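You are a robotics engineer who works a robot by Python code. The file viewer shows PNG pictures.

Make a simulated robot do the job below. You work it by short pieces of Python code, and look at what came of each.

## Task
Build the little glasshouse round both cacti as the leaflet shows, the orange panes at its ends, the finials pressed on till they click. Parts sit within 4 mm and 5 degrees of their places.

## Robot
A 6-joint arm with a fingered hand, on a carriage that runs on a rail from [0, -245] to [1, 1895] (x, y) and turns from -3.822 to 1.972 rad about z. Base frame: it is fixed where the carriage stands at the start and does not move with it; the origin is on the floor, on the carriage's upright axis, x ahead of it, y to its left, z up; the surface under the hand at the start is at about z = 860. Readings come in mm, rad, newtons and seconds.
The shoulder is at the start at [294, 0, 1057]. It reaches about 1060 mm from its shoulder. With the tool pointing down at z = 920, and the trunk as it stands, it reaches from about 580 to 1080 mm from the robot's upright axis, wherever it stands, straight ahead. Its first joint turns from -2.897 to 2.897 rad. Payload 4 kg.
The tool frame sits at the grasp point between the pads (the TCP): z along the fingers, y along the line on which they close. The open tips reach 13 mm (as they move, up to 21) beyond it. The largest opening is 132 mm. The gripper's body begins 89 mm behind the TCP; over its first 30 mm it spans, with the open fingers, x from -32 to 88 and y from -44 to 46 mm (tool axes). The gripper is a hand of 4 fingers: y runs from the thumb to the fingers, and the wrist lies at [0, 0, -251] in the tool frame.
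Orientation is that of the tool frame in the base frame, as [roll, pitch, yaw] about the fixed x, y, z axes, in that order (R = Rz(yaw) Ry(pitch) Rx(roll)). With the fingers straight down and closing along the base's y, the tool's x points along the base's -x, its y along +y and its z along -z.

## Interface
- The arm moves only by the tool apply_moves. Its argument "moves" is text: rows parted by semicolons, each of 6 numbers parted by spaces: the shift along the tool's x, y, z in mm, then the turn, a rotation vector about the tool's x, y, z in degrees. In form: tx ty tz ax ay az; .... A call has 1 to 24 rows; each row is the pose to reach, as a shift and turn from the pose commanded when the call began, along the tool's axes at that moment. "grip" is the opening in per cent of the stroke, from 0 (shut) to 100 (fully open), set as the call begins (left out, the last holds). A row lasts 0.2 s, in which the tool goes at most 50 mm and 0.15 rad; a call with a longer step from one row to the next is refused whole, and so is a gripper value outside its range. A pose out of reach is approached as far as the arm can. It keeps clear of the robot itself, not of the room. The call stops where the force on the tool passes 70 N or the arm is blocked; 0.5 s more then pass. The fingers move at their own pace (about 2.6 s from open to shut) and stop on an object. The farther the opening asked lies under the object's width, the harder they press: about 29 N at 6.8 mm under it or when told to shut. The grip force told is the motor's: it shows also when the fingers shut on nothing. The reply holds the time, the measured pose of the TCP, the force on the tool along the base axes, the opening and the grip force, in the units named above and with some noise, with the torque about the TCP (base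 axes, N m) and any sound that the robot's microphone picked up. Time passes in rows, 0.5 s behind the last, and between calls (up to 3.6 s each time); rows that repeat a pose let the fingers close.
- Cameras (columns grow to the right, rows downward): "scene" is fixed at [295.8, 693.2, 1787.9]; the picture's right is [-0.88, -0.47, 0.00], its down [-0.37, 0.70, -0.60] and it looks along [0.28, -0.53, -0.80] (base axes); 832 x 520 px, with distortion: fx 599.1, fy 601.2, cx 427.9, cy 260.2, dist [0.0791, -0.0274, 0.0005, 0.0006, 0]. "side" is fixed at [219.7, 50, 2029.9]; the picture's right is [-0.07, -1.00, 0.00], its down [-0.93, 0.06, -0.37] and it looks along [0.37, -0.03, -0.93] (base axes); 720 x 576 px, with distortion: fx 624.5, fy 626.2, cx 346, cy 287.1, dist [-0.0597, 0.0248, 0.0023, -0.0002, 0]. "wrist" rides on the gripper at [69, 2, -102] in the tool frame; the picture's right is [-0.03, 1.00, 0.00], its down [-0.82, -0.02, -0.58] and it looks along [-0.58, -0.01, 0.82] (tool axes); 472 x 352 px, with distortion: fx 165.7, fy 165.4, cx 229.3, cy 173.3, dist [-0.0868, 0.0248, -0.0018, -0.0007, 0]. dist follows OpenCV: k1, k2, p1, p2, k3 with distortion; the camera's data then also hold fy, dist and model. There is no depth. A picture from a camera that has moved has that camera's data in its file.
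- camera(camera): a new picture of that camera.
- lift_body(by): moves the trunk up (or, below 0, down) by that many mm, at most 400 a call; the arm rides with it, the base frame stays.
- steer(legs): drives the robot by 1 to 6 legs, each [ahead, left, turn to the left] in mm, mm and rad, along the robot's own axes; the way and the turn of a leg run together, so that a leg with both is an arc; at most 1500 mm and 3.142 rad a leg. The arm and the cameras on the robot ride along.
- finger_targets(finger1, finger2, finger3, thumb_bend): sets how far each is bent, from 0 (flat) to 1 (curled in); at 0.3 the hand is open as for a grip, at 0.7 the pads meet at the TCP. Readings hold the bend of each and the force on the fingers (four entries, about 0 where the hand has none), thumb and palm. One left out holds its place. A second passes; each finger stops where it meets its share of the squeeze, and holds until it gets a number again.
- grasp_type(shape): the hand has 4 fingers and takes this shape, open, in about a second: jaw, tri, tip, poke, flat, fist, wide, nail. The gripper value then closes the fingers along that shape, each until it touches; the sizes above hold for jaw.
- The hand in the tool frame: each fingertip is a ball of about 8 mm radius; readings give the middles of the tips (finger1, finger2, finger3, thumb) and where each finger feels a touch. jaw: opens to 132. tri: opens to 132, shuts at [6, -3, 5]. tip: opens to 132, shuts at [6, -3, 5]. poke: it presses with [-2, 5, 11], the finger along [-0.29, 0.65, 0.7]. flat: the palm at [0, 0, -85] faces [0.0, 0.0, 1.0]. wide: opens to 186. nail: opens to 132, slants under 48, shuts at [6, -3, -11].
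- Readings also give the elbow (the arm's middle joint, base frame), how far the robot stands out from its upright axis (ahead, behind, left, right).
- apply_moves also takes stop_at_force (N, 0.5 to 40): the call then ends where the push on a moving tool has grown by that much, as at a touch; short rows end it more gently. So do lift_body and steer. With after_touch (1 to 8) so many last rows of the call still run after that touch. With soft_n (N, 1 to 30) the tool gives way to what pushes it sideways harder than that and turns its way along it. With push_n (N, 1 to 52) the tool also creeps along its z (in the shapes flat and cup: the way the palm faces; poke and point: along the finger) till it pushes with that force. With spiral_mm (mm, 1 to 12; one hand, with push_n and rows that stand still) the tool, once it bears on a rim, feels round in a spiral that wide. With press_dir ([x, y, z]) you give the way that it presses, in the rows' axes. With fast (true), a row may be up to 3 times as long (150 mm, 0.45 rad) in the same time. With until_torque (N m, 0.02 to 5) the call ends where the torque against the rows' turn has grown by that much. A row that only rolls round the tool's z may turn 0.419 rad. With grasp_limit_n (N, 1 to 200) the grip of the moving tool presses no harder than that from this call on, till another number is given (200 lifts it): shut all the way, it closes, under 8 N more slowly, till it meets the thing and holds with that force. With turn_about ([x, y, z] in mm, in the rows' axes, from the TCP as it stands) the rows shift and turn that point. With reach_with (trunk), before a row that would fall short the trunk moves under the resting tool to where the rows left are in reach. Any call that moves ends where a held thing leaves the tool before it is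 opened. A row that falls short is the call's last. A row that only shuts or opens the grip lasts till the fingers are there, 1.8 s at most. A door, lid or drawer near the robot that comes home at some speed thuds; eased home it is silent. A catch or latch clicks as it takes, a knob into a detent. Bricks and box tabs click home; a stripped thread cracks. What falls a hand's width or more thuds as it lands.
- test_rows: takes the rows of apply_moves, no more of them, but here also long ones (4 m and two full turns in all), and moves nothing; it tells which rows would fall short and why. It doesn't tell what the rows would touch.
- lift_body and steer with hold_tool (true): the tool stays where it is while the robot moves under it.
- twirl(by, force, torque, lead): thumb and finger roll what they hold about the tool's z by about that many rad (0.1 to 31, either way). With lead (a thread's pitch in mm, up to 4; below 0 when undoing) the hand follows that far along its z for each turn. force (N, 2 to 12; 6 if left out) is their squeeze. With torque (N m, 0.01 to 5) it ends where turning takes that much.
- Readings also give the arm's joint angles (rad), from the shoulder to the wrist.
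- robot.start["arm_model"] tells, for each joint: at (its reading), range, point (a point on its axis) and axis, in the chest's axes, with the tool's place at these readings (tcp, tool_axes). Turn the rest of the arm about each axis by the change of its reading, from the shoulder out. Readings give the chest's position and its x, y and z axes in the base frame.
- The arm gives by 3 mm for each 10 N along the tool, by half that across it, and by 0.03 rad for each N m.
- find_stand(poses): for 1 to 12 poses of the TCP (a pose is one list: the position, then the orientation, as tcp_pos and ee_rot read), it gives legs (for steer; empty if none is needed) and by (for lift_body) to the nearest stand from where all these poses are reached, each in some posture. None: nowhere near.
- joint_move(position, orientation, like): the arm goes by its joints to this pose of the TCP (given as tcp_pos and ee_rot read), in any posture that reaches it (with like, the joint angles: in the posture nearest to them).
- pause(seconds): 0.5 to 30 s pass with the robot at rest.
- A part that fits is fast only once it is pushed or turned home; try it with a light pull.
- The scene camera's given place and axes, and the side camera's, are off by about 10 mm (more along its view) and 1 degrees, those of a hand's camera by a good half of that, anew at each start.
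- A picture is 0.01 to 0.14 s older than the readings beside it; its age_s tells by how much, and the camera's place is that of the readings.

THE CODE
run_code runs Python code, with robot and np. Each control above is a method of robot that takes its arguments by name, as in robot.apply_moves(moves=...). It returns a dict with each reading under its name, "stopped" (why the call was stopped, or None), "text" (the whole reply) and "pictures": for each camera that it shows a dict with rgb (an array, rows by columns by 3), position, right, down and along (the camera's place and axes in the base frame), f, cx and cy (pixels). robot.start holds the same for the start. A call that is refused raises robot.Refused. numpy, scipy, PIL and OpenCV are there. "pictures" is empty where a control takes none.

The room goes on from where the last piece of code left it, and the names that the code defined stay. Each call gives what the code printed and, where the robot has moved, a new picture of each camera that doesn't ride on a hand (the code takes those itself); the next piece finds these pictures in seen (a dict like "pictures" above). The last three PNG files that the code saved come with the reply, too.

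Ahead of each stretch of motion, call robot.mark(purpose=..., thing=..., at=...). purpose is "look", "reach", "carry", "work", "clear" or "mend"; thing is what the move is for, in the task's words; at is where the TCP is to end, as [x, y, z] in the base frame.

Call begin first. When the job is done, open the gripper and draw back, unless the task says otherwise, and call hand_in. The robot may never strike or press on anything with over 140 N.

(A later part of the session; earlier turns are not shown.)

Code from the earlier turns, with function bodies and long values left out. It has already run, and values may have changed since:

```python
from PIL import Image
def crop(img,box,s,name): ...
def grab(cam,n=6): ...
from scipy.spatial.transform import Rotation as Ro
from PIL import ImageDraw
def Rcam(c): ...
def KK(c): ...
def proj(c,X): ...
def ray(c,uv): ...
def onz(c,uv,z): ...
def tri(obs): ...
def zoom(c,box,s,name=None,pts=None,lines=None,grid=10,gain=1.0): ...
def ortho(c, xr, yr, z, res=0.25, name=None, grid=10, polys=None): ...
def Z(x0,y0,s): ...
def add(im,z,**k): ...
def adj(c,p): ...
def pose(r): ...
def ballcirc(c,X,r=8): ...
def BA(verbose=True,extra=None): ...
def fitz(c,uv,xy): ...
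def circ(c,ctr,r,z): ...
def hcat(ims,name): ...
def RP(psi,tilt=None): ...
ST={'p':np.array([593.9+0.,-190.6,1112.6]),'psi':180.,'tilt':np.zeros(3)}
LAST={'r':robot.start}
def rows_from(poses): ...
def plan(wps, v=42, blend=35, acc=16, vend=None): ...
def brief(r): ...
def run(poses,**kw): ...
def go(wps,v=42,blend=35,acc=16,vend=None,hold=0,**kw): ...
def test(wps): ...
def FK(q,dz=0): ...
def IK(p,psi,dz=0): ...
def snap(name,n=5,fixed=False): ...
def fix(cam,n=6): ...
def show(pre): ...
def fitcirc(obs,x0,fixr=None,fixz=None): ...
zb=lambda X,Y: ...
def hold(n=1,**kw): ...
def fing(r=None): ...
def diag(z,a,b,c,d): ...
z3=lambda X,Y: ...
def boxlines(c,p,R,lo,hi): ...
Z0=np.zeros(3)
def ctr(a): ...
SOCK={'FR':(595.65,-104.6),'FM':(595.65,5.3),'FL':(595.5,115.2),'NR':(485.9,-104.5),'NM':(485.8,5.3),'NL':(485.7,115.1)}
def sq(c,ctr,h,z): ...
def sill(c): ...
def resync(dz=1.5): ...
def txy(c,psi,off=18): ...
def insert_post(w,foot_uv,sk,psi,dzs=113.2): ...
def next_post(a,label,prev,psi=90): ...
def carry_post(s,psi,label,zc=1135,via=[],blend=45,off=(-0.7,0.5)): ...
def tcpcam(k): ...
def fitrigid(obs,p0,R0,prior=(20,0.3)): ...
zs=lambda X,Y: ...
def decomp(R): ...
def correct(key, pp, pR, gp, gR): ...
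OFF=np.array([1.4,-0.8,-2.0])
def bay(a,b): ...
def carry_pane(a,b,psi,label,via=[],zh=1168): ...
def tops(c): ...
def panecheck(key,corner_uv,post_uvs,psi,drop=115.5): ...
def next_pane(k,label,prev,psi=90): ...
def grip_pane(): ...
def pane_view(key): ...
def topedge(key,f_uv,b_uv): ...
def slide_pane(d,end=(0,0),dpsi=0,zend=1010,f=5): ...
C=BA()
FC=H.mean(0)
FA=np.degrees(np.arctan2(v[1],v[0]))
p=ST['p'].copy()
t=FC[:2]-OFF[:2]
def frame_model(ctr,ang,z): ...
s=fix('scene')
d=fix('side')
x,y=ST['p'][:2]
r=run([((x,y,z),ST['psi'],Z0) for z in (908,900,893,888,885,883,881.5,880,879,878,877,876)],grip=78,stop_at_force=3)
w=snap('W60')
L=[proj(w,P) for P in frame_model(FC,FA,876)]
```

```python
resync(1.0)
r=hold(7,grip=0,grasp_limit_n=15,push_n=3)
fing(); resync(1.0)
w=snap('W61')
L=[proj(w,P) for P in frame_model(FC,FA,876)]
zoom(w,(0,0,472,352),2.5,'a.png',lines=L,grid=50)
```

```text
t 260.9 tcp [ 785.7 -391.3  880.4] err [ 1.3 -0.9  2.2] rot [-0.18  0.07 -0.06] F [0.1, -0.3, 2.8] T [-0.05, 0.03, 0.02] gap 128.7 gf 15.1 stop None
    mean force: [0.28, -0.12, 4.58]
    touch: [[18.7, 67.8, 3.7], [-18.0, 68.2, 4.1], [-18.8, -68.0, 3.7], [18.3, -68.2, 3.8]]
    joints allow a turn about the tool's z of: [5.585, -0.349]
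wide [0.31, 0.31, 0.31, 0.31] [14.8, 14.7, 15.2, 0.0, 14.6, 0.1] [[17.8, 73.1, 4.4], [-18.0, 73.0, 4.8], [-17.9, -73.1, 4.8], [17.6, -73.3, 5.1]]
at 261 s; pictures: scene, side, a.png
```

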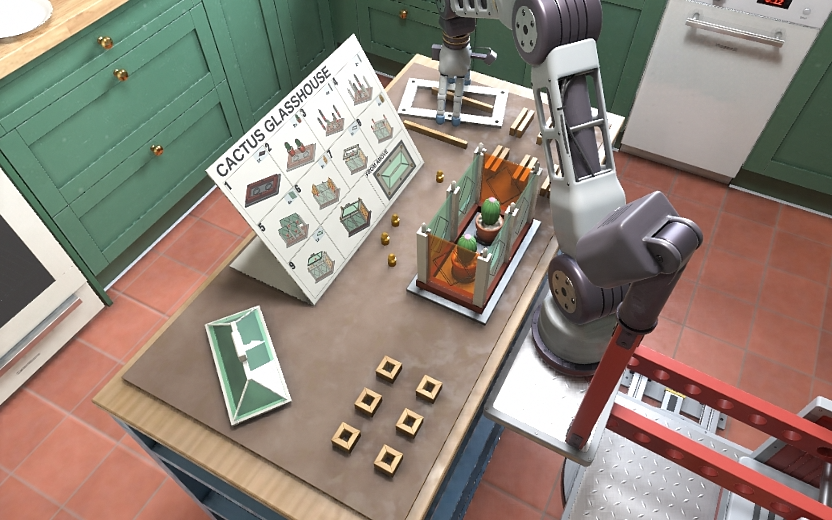

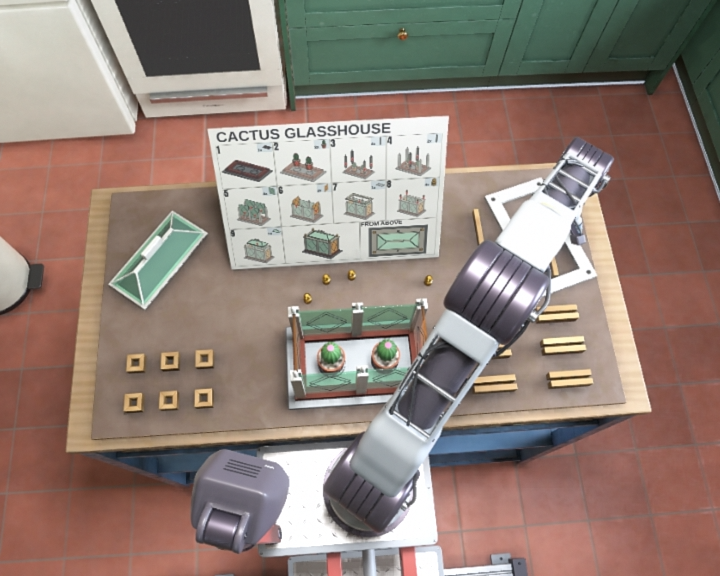

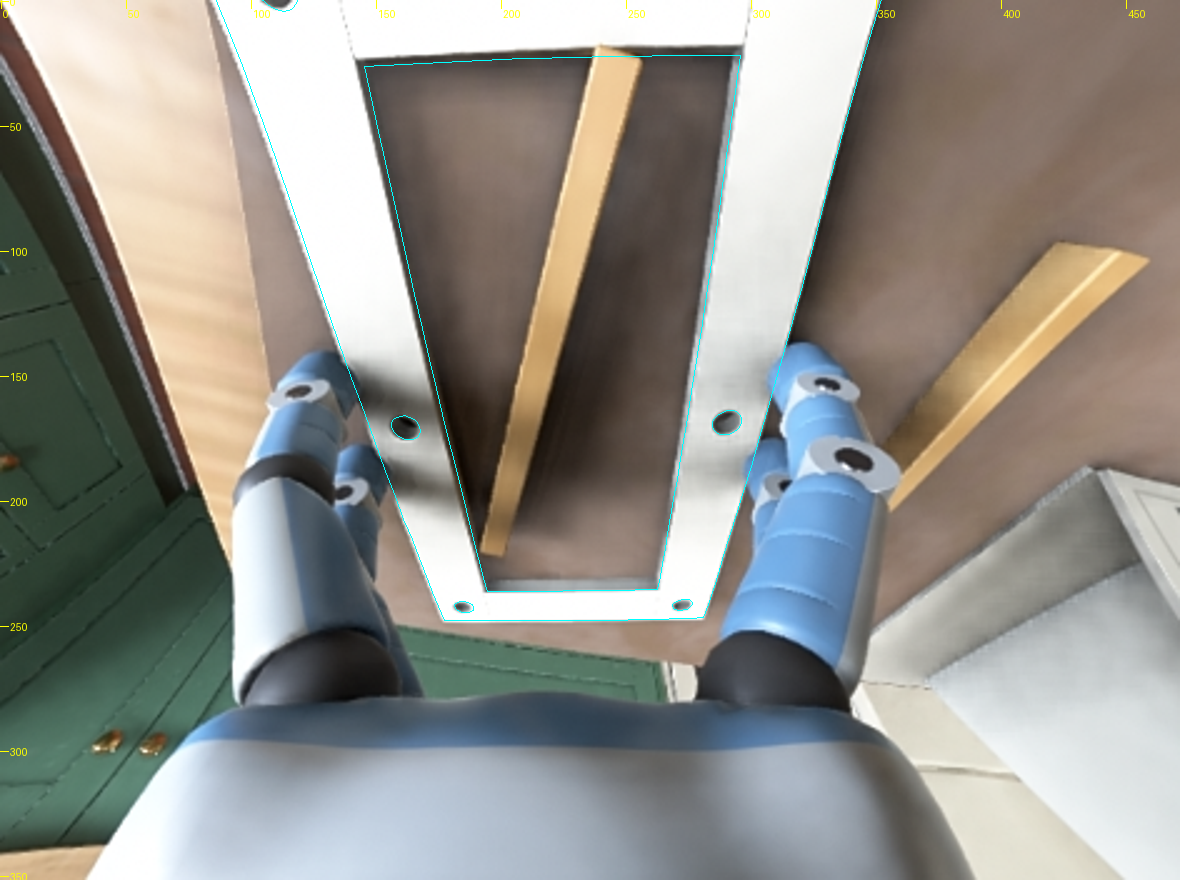

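```python
robot.mark(purpose='carry',thing='top frame',at=[540.7,5.3,1031])
x,y,z=ST['p']
r=run([((x,y,z+dz),ST['psi'],Z0) for dz in (3,8,15,23,32,42,50)])
fing()
w=snap('W62')
tp,tR=tcpcam('W62')
L=[proj(w,P) for P in frame_model(FC,FA,tp[2]-4)]
zoom(w,(0,0,472,352),2.5,'a.png',lines=L,grid=50)
print(tp, tcpcam('W61')[0])
```

```text
t 262.8 tcp [ 786.2 -391.5  927.4] err [ 1.8 -1.1 -4. ] rot [-0.05  0.05 -0.06] F [-0.4, 0.0, -0.8] T [0.01, -0.01, 0.03] gap 128.7 gf 14.5 stop None
    touch: [[18.4, 67.5, 4.3], [-17.4, 68.3, 3.4], [-18.1, -68.5, 2.8], [19.0, -67.7, 4.7]]
    joints allow a turn about the tool's z of: [5.585, -0.349]
wide [0.31, 0.31, 0.31, 0.31] [14.7, 14.7, 15.2, 0.0, 14.2, 0.0] [[17.8, 73.1, 4.4], [-18.0, 73.0, 4.8], [-17.9, -73.1, 4.8], [17.6, -73.3, 5.1]]
[ 787.22467889 -391.26419619  928.78001937] [ 786.03349201 -391.87692255  881.20054968]
at 263 s; pictures: scene, side, a.png
```

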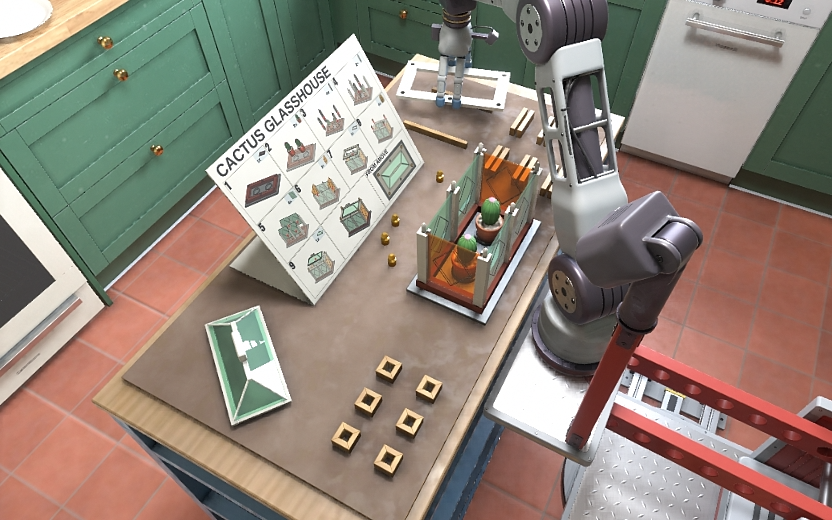

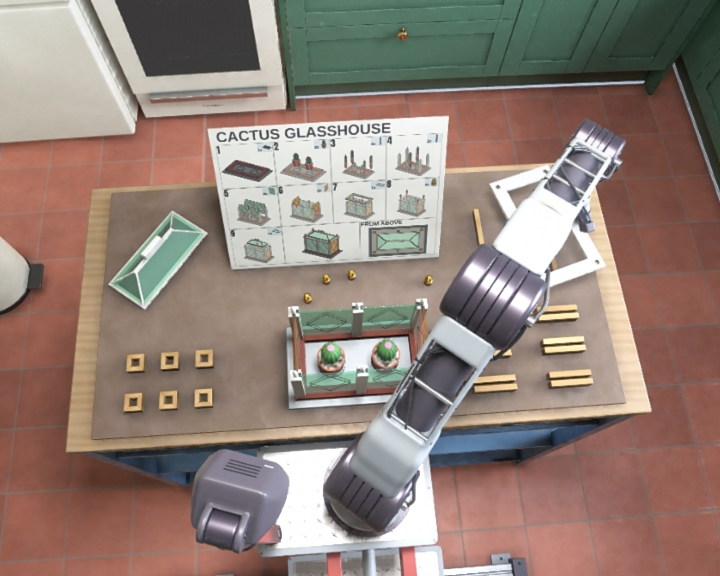

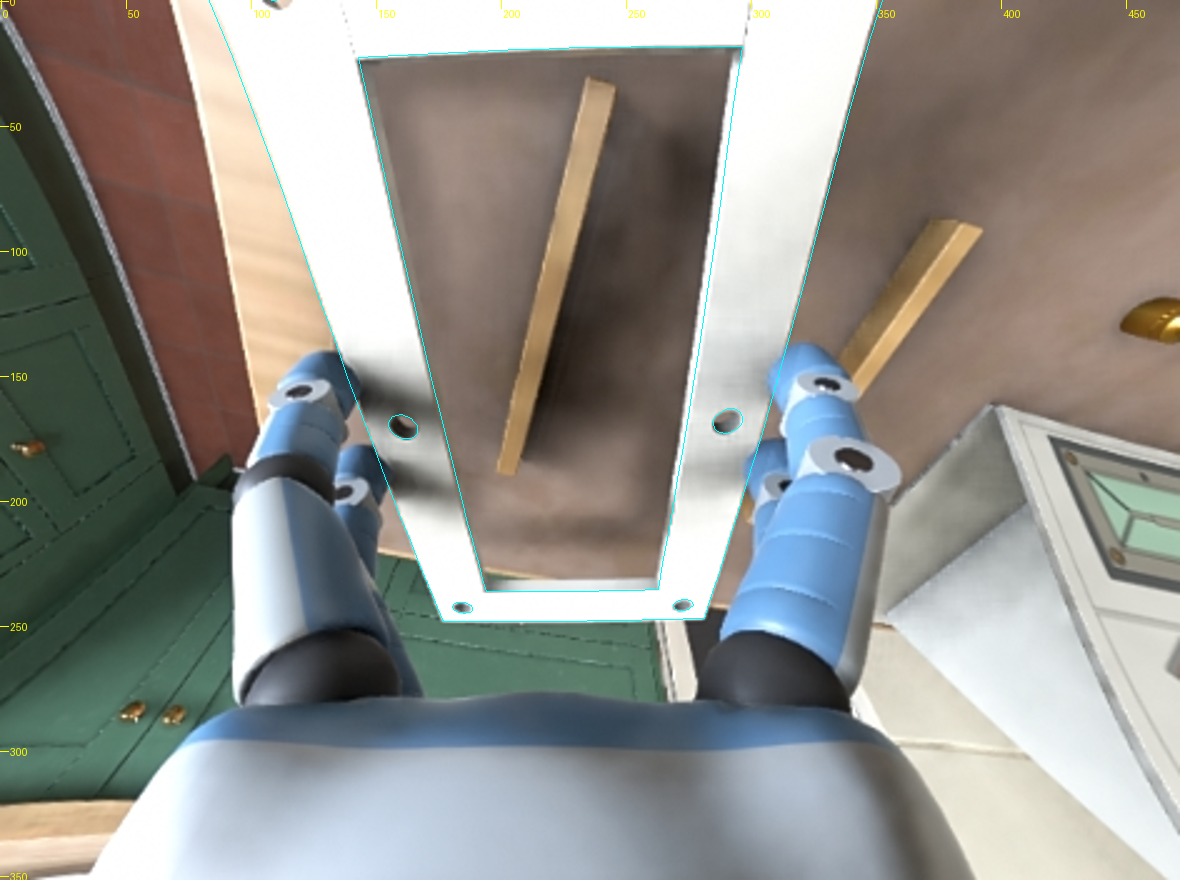

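```python
ST['p'][2]=929.8
wps=[((750,-378,1090),188),((590,-90,1090),105),((539.3,6.1,1069),90)]
print(test(wps))
```

```text
every row is in reach
fingertips at the last pose, as now bent (base frame): [[614.0, 23.0, 1063.0], [614.0, -13.0, 1063.0], [468.0, -13.0, 1063.0], [468.0, 23.0, 1063.0]]
None
at 263 s; pictures: scene, side
```

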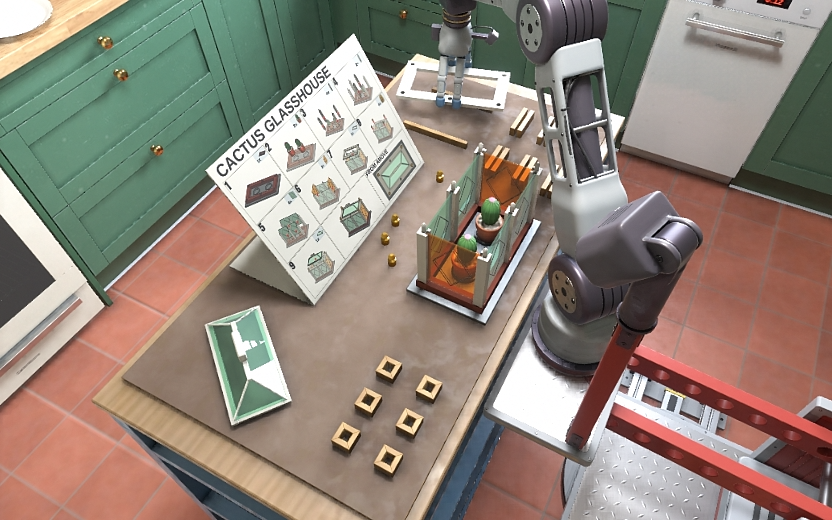

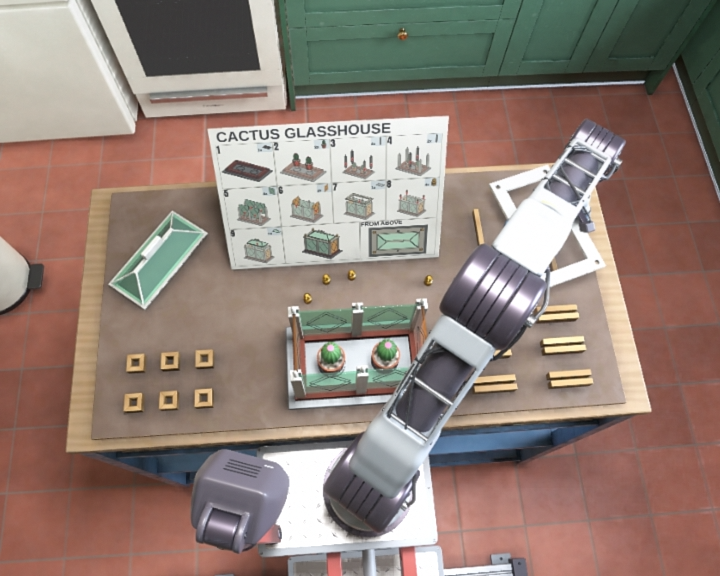

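```python
r=go(wps,v=36,blend=50,acc=12,vend=8)
fing()
w=snap('W63'); s=fix('scene'); d=fix('side'); C['S63']=s; C['D63']=d
tp,tR=tcpcam('W63'); print(tp)
HC=np.array([540.7,5.3,0])
L=[proj(w,P) for P in frame_model(tp,90,tp[2]-4)]+[proj(w,np.array([[a[0],a[1],1026.7],[a[0],a[1],1047]])) for a in SOCK.values()]
zoom(w,(0,0,472,352),2.5,'a.png',lines=L,grid=50)
L=[proj(s,P) for P in frame_model(tp,90,tp[2]-4)]+[proj(s,np.array([[a[0],a[1],1026.7],[a[0],a[1],1047]])) for a in SOCK.values()]
zoom(s,(400,110,570,280),6,'b.png',lines=L)
L=[proj(d,P) for P in frame_model(tp,90,tp[2]-4)]+[proj(d,np.array([[a[0],a[1],1026.7],[a[0],a[1],1047]])) for a in SOCK.values()]
zoom(d,(270,280,450,400),6,'c.png',lines=L)
```

```text
t 267.6 tcp [ 541.2    6.2 1069. ] err [1.9 0.1 0. ] rot [-0.06 -0.15 -0.05] F [0.7, -0.1, -1.0] T [-0.04, 0.04, 0.0] gap 128.7 gf 14.9 stop None
    touch: [[17.9, 69.1, 3.9], [-17.9, 68.9, 3.3], [-17.4, -67.4, 5.2], [19.3, -66.7, 4.2]]
    joints allow a turn about the tool's z of: [2.967, -2.967]
wide [0.3, 0.3, 0.31, 0.31] [14.4, 15.3, 16.7, 0.0, 13.1, 0.1] [[18.2, 73.7, 4.8], [-17.2, 73.9, 4.4], [-18.3, -71.5, 4.9], [18.0, -71.9, 6.5]]
[ 541.39560773    4.71176412 1067.38287038]
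at 268 s; pictures: scene, side, a.png, b.png, c.png
```

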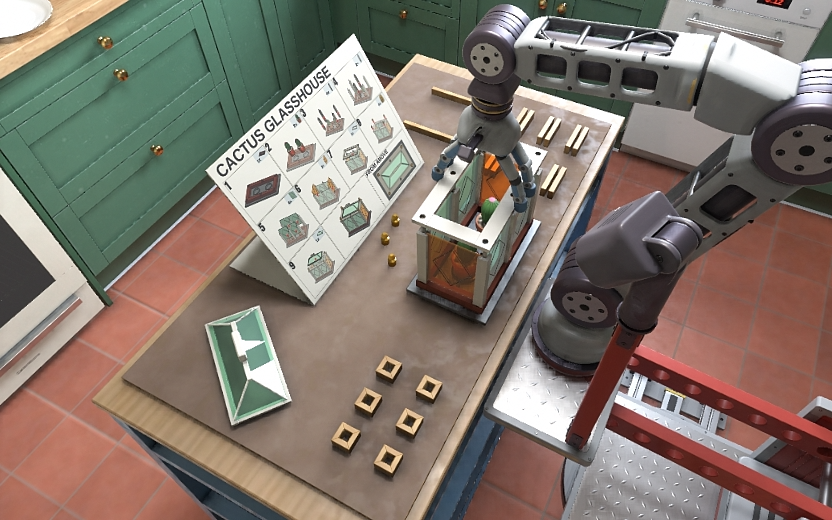

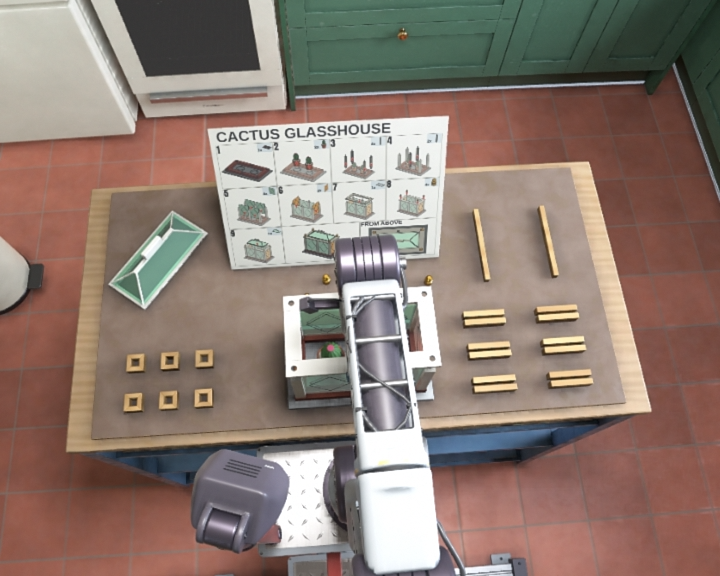

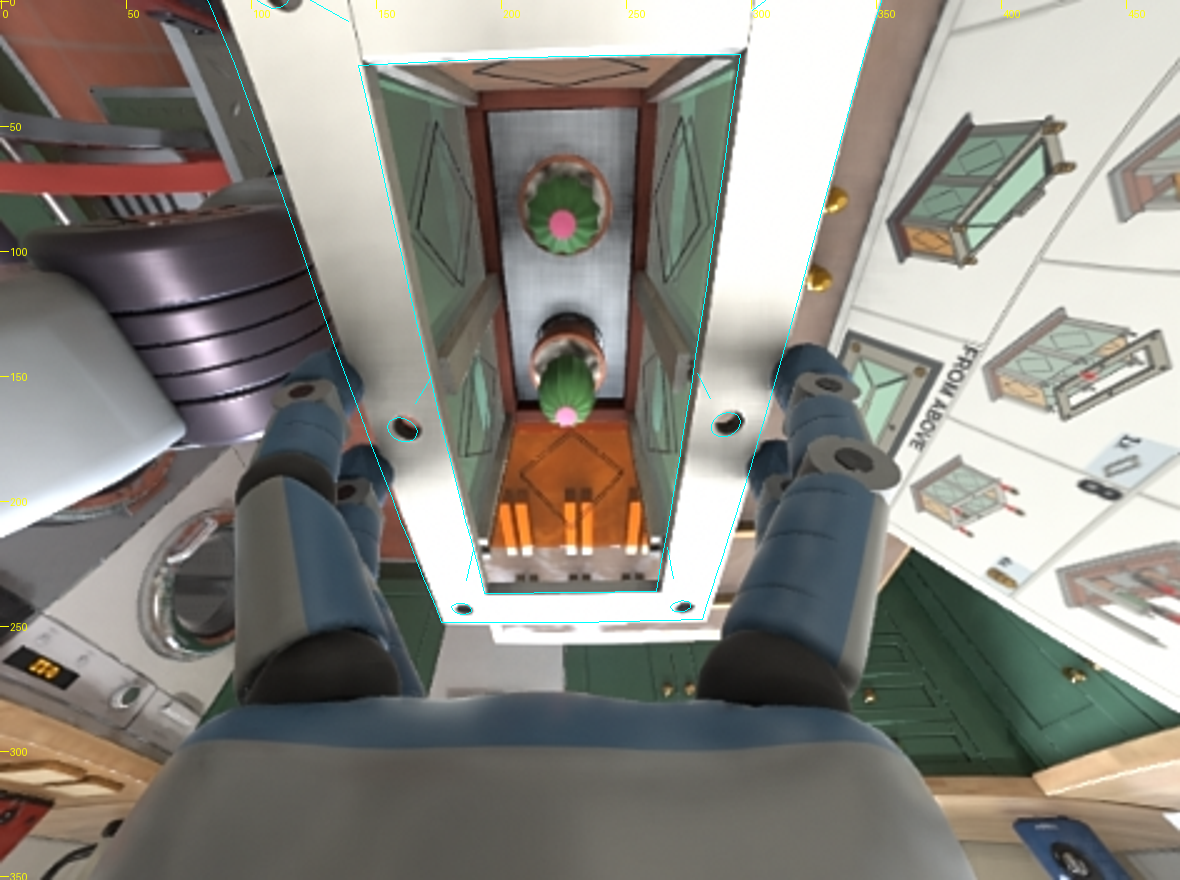

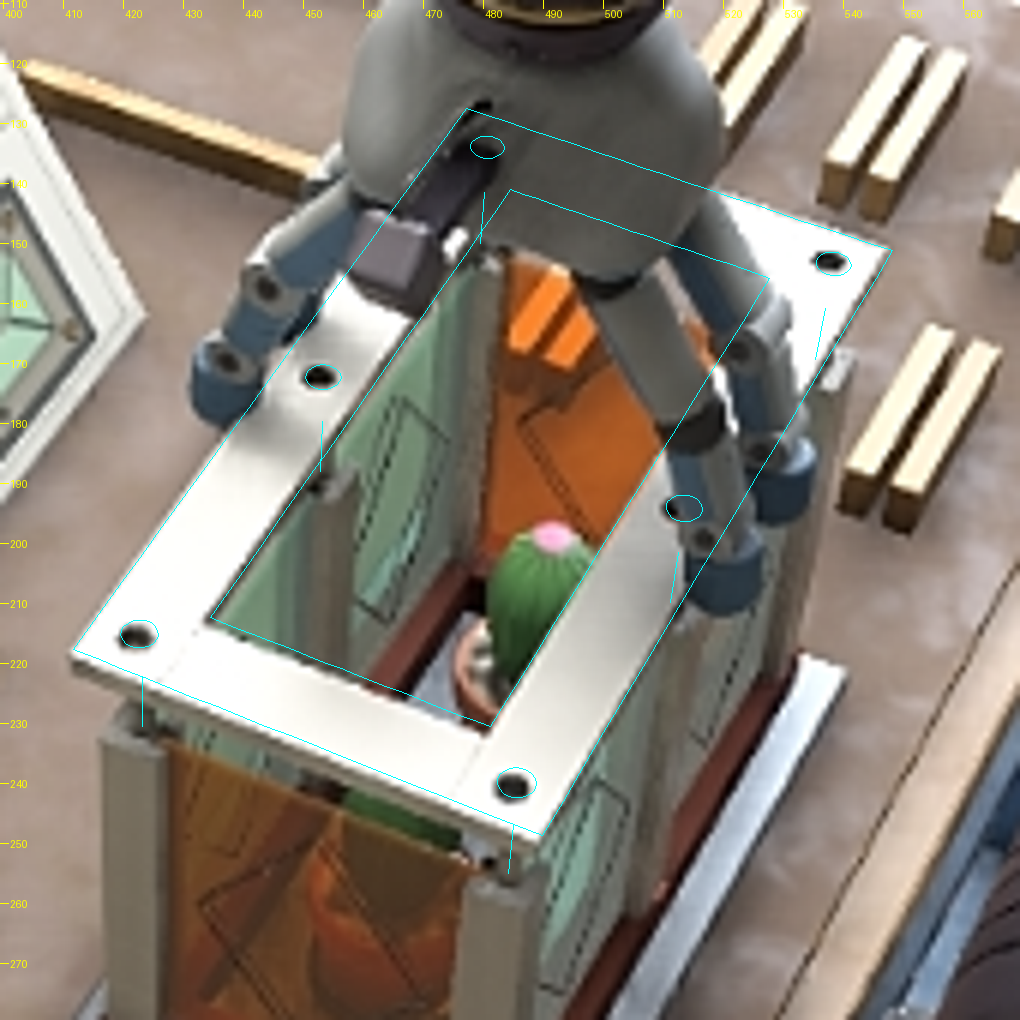

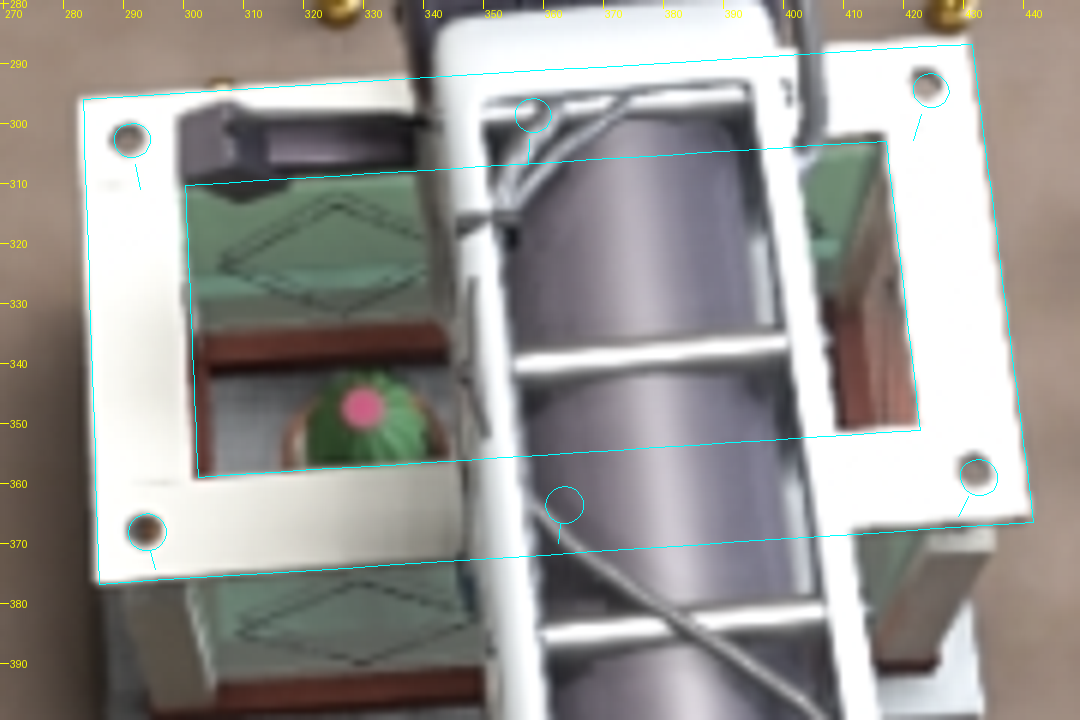

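```python
def darkcent(c,uv,r=4.5,pw=1):
    g=c['rgb'].astype(float).mean(2); u,v=uv
    for it in range(4):
        Y,X=np.mgrid[int(v-r-2):int(v+r+3),int(u-r-2):int(u+r+3)]
        m=(X-u)**2+(Y-v)**2<=r*r; G=g[Y,X]; bg=np.percentile(G[m],80)
        wt=np.clip(bg-G-8,0,60)*m
        u,v=(X*wt).sum()/wt.sum(),(Y*wt).sum()/wt.sum()
    return np.array([u,v])
holes={'FL':(55,110),'FM':(55,0),'FR':(55,-110),'NL':(-55,110),'NM':(-55,0),'NR':(-55,-110)}
def framefit(s,d,p0,ks=('FL','NL','FM','NR'),kd=('FL','FR','NL','NR')):
    obs=[]
    for c,keys in ((s,ks),(d,kd)):
        for k in keys:
            X=np.r_[holes[k],0]; uv=darkcent(c,proj(c,p0+X)[0]); obs.append((c,X,uv,1.0))
    return fitrigid(obs,p0,np.eye(3))
p0=np.r_[tp[:2],tp[2]-4]
print(framefit(s,d,p0))
print([k for k in C.keys()][-30:])
print(SOCK, np.mean(list(SOCK.values()),0))
```

```text
res [[-0.1, -0.5], [-0.0, 0.1], [0.1, 0.7], [-0.1, -0.3], [-0.1, -0.2], [0.2, -0.2], [-0.1, 0.2], [0.1, 0.2]]
(array([ 542.45804158,    5.95901043, 1064.22721999]), array([[ 0.99978401, -0.00284359, -0.02058778],
       [ 0.00318049,  0.99986127,  0.01635003],
       [ 0.02053843, -0.01641198,  0.99965435]]), array([-0.93867207, -1.17831675,  0.17259715]))
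['W36', 'W37', 'W38', 'W39', 'W40', 'W41', 'W42', 'W43', 'W44', 'W45', 'W46', 'W47', 'W48', 'W49', 'W50', 'W51', 'W52', 'W53', 'W54', 'W55', 'W56', 'W57', 'W58', 'W59', 'W60', 'W61', 'W62', 'W63', 'S63', 'D63']
{'FR': (595.65, -104.6), 'FM': (595.65, 5.3), 'FL': (595.5, 115.2), 'NR': (485.9, -104.5), 'NM': (485.8, 5.3), 'NL': (485.7, 115.1)} [540.7   5.3]
at 268 s; pictures: none, as the robot has not moved
```

```python
w=C['W63']
L=sill(w)+tops(w)
zoom(w,(130,10,310,250),5,'a.png',lines=L,gain=1.3)
zoom(w,(130,10,310,250),5,'b.png',gain=1.3)
```

```text
at 268 s; pictures: a.png, b.png
```

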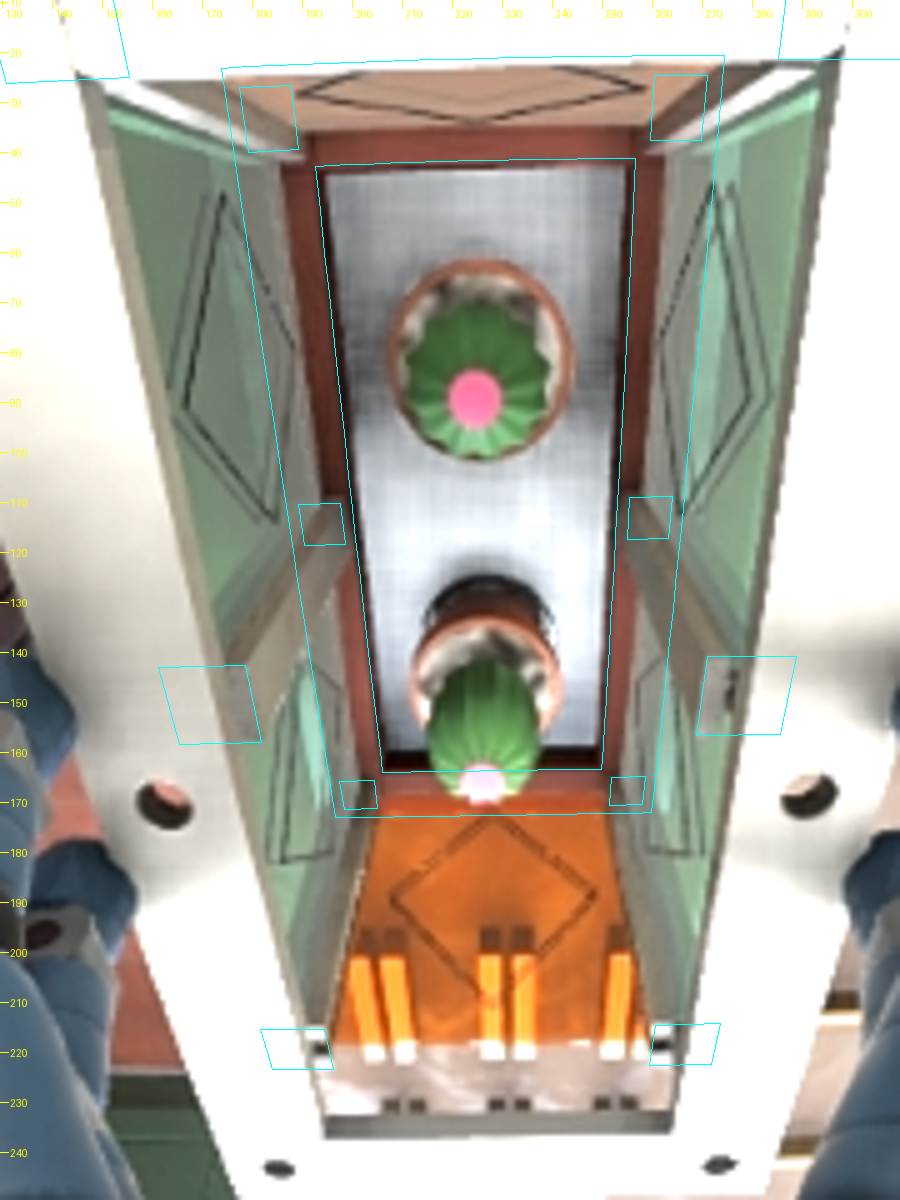

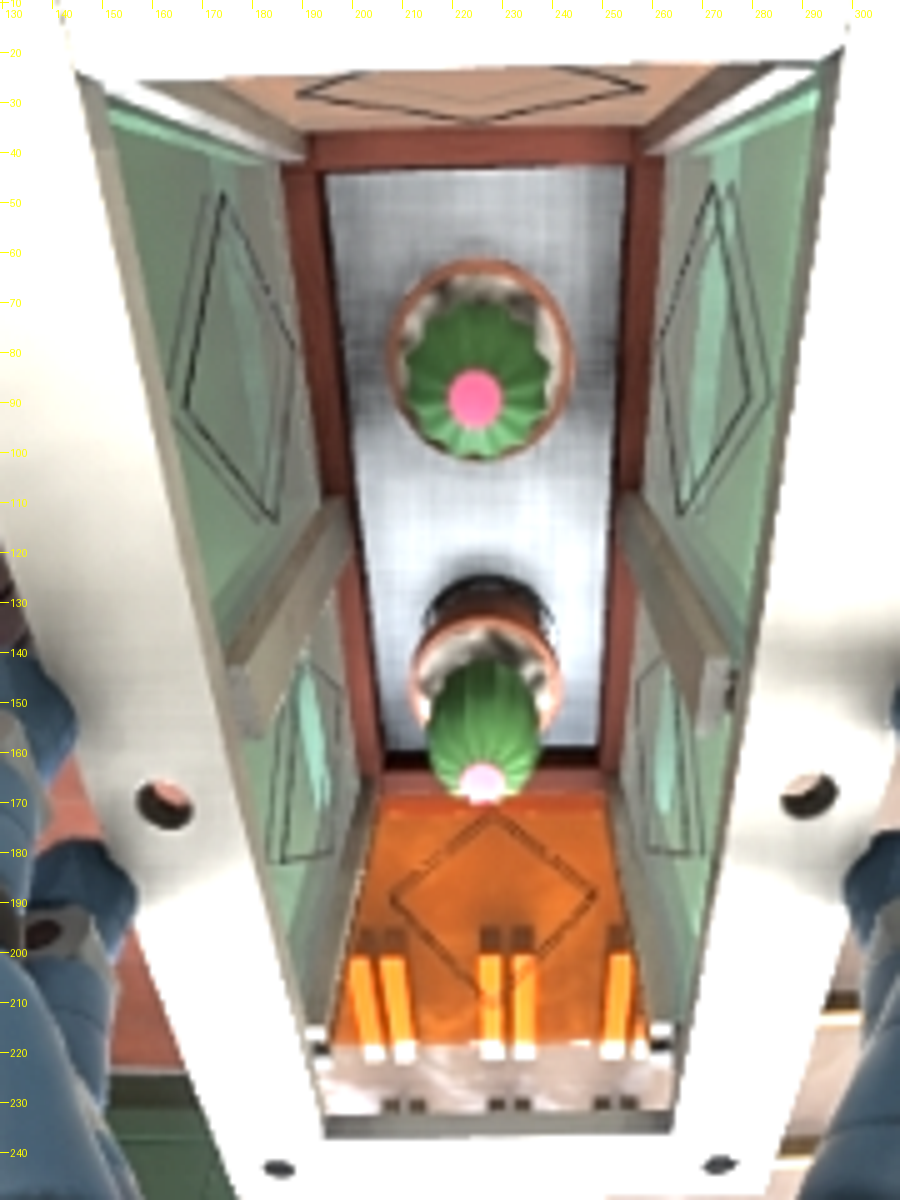

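```python
z=Z(130,10,5)
obsw=[(w,(-55,0,0),z(165,805),.5),(w,(55,0,0),z(809,795),.5),(w,(-55,-110,0),z(280,1168),.5),(w,(55,-110,0),z(720,1165),.5),
 (w,(-41.5,-96.5,0),z(325,1137),.7),(w,(41.5,-96.5,0),z(672,1133),.7)]
print(fitrigid(obsw,p0,np.eye(3)))
obs=[]
for c,keys in ((s,('FL','NL','FM','NR')),(d,('FL','FR','NL','NR'))):
    for k in keys:
        X=np.r_[holes[k],0]; uv=darkcent(c,proj(c,p0+X)[0]); obs.append((c,X,uv,.5))
pp,pR,rv=fitrigid(obs+obsw,p0,np.eye(3)); print(pp,rv)
L=[proj(w,(P@pR.T)+pp) for P in frame_model(np.zeros(3),90,0)]
zoom(w,(70,0,370,260),4,'a.png',lines=L)
```

```text
res [[-0.0, -0.0], [-0.0, -0.0], [0.0, -0.0], [0.0, -0.2], [0.0, 0.0], [-0.0, 0.3]]
(array([ 542.7454711 ,    5.10361465, 1062.44419624]), array([[ 0.99997257, -0.00382901, -0.00633956],
       [ 0.00391336,  0.99990325,  0.0133479 ],
       [ 0.00628784, -0.01337234,  0.99989082]]), array([-0.76550815, -0.36176244,  0.22181119]))
res [[-0.2, -0.4], [0.1, -0.3], [-0.1, 2.5], [-0.6, 0.0], [0.3, -0.1], [0.4, 0.1], [0.4, 0.2], [0.6, 0.4], [-0.6, -0.2], [0.8, 0.3], [-0.1, -0.2], [0.3, 0.2], [-0.1, -0.0], [0.1, 0.6]]
[ 542.73899693    5.53766414 1063.09746828] [-0.59773115 -0.56659791  0.22542105]
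at 268 s; pictures: a.png
```

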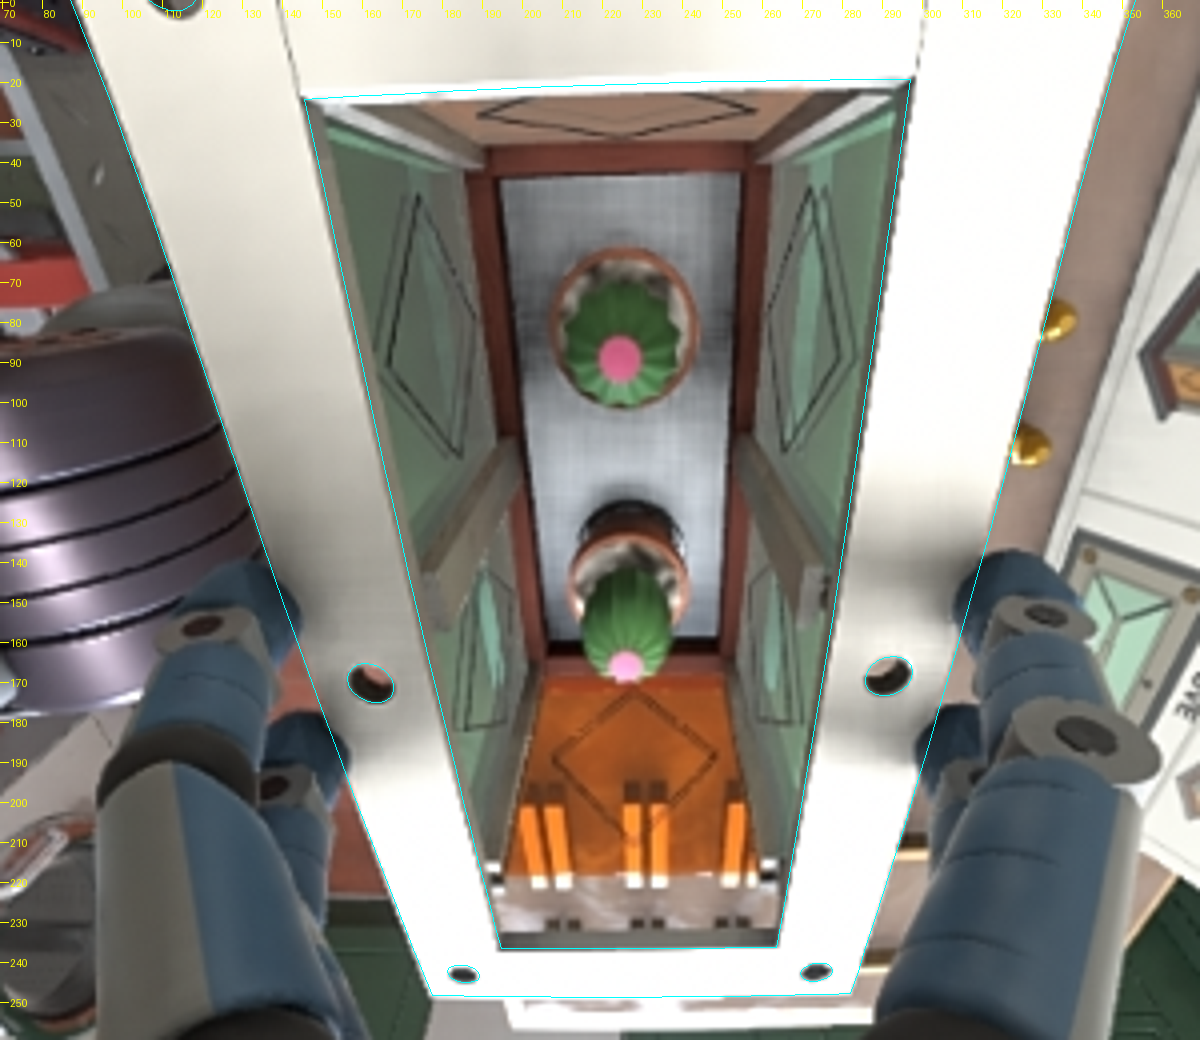

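```python
x,y,z=ST['p']; x-=1.9; y-=0.3; psi=ST['psi']-0.2; tl=np.array([0.5,0.4,0])
r=run([((x,y,z-dz),psi,tl) for dz in (2,4,6,8,10,12,14,17,20,23,25,27,29,31,33)],stop_at_force=4)
fing()
w=snap('W64'); s=fix('scene'); d=fix('side'); C['S64']=s; C['D64']=d
tp,tR=tcpcam('W64'); print(tp)
zoom(w,(70,0,370,260),4,'a.png')
zoom(s,(400,110,570,280),6,'b.png')
zoom(d,(270,280,450,400),6,'c.png')
```

```text
t 271.3 tcp [ 538.8    4.8 1038.6] err [ 1.4 -1.   2.6] rot [ 0.13 -0.2   0.15] F [0.2, -0.8, 1.5] T [0.01, 0.05, 0.04] gap 128.5 gf 15.1 stop stopped in row 15: the force on the tool changed by as much as was asked; the commanded pose now lies on the row's line, as far along as the tool got
    touch: [[19.0, 68.6, 4.2], [-17.5, 68.9, 3.3], [-17.3, -67.3, 4.7], [19.6, -67.4, 4.3]]
    joints allow a turn about the tool's z of: [2.967, -2.967]
    stopped in row 15: the force on the tool changed by as much as was asked; the commanded pose now lies on the row's line, as far along as the tool got
wide [0.3, 0.3, 0.32, 0.31] [13.7, 15.4, 16.8, 0.0, 12.9, 0.0] [[18.2, 74.9, 4.0], [-17.2, 73.9, 4.4], [-18.3, -71.5, 4.9], [18.0, -71.9, 6.5]]
[ 540.66290473    5.18805343 1039.13743549]
at 271 s; pictures: scene, side, a.png, b.png, c.png
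```

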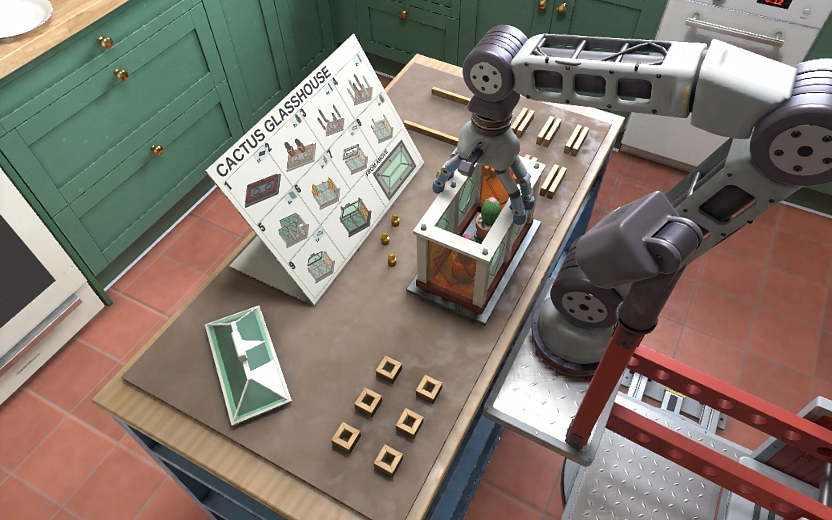

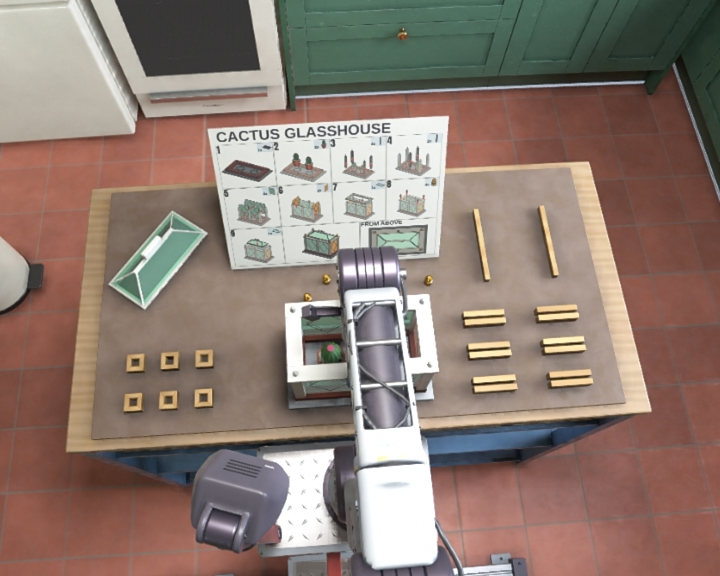

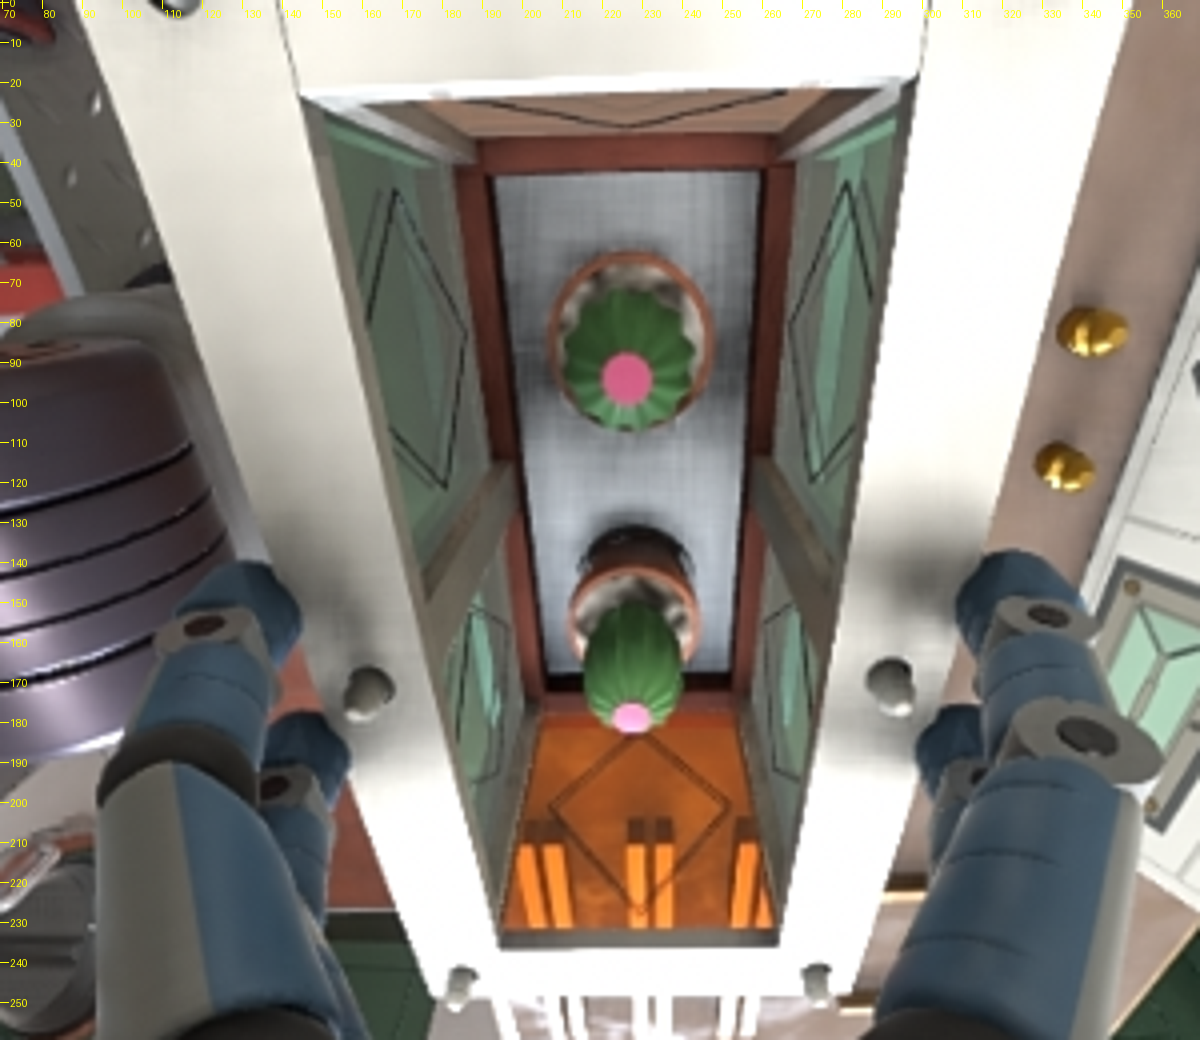

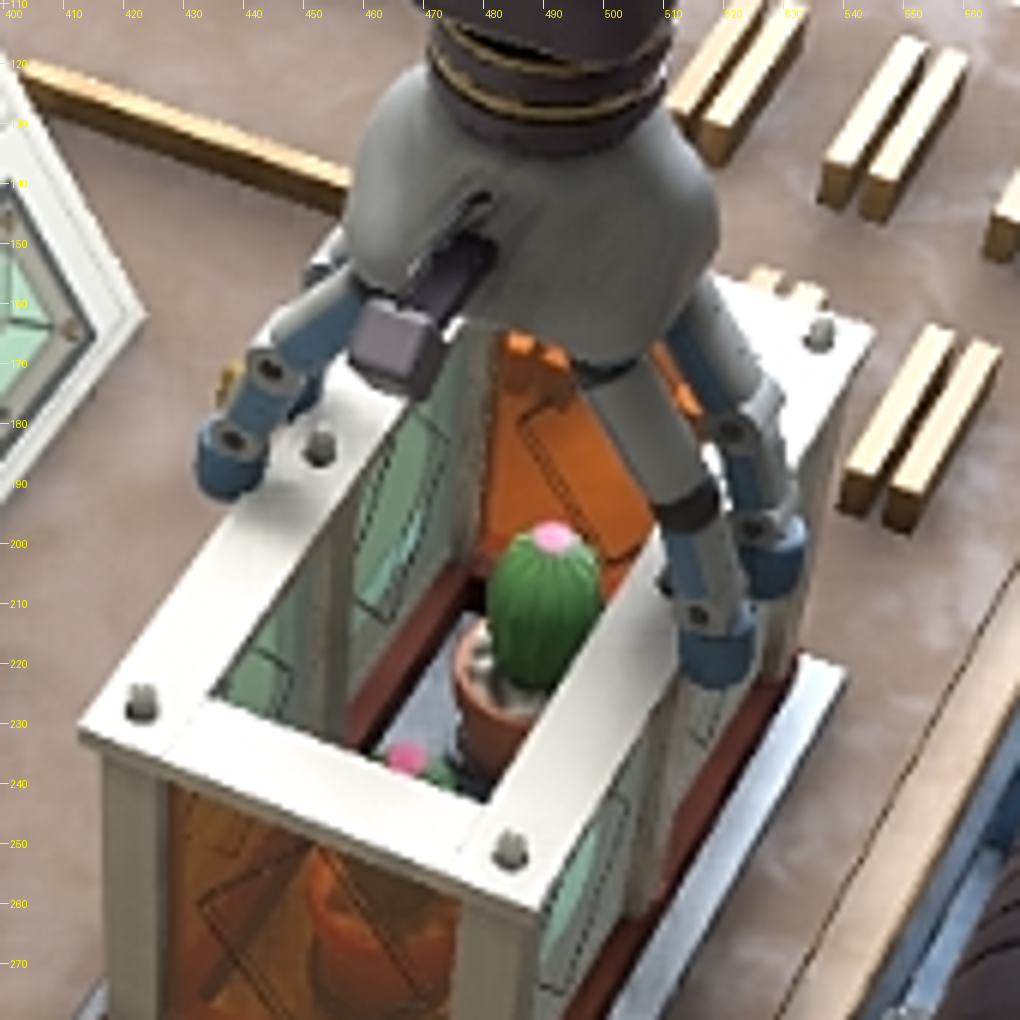

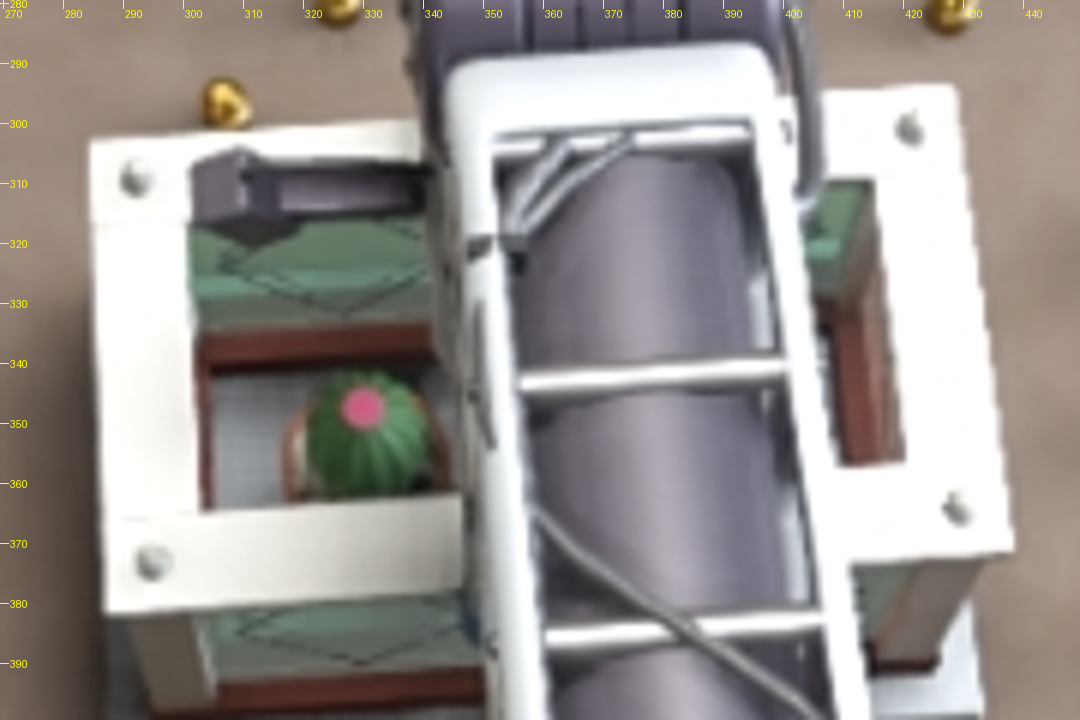

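```python
FIN={'a':(686,97),'b':(725,58),'c':(730,7),'d':(710,-150)}
res=[]
for key in C:
    if not key.startswith('W'): continue
    c=C[key]
    for n,xy in FIN.items():
        P=np.r_[xy,880]; v=P-c['position']; dist=np.linalg.norm(v); cosang=v@c['along']/dist
        if cosang<0.55: continue
        uv=proj(c,P)[0]
        if 15<uv[0]<457 and 15<uv[1]<270: res.append((round(dist),key,n,np.round(uv)))
res.sort(key=lambda t:t[0])
ims=[]
for dist,key,n,uv in res[:24]:
    im=zoom(C[key],(uv[0]-20,uv[1]-20,uv[0]+20,uv[1]+20),6,grid=0); ImageDraw.Draw(im).text((2,2),f'{key} {n} {dist}',fill=(255,255,0)); ims.append(im)
o=Image.new('RGB',(240*6,240*4))
for i,im in enumerate(ims): o.paste(im,(240*(i%6),240*(i//6)))
o.save('a.png')
```

```text
at 271 s; pictures: a.png
```

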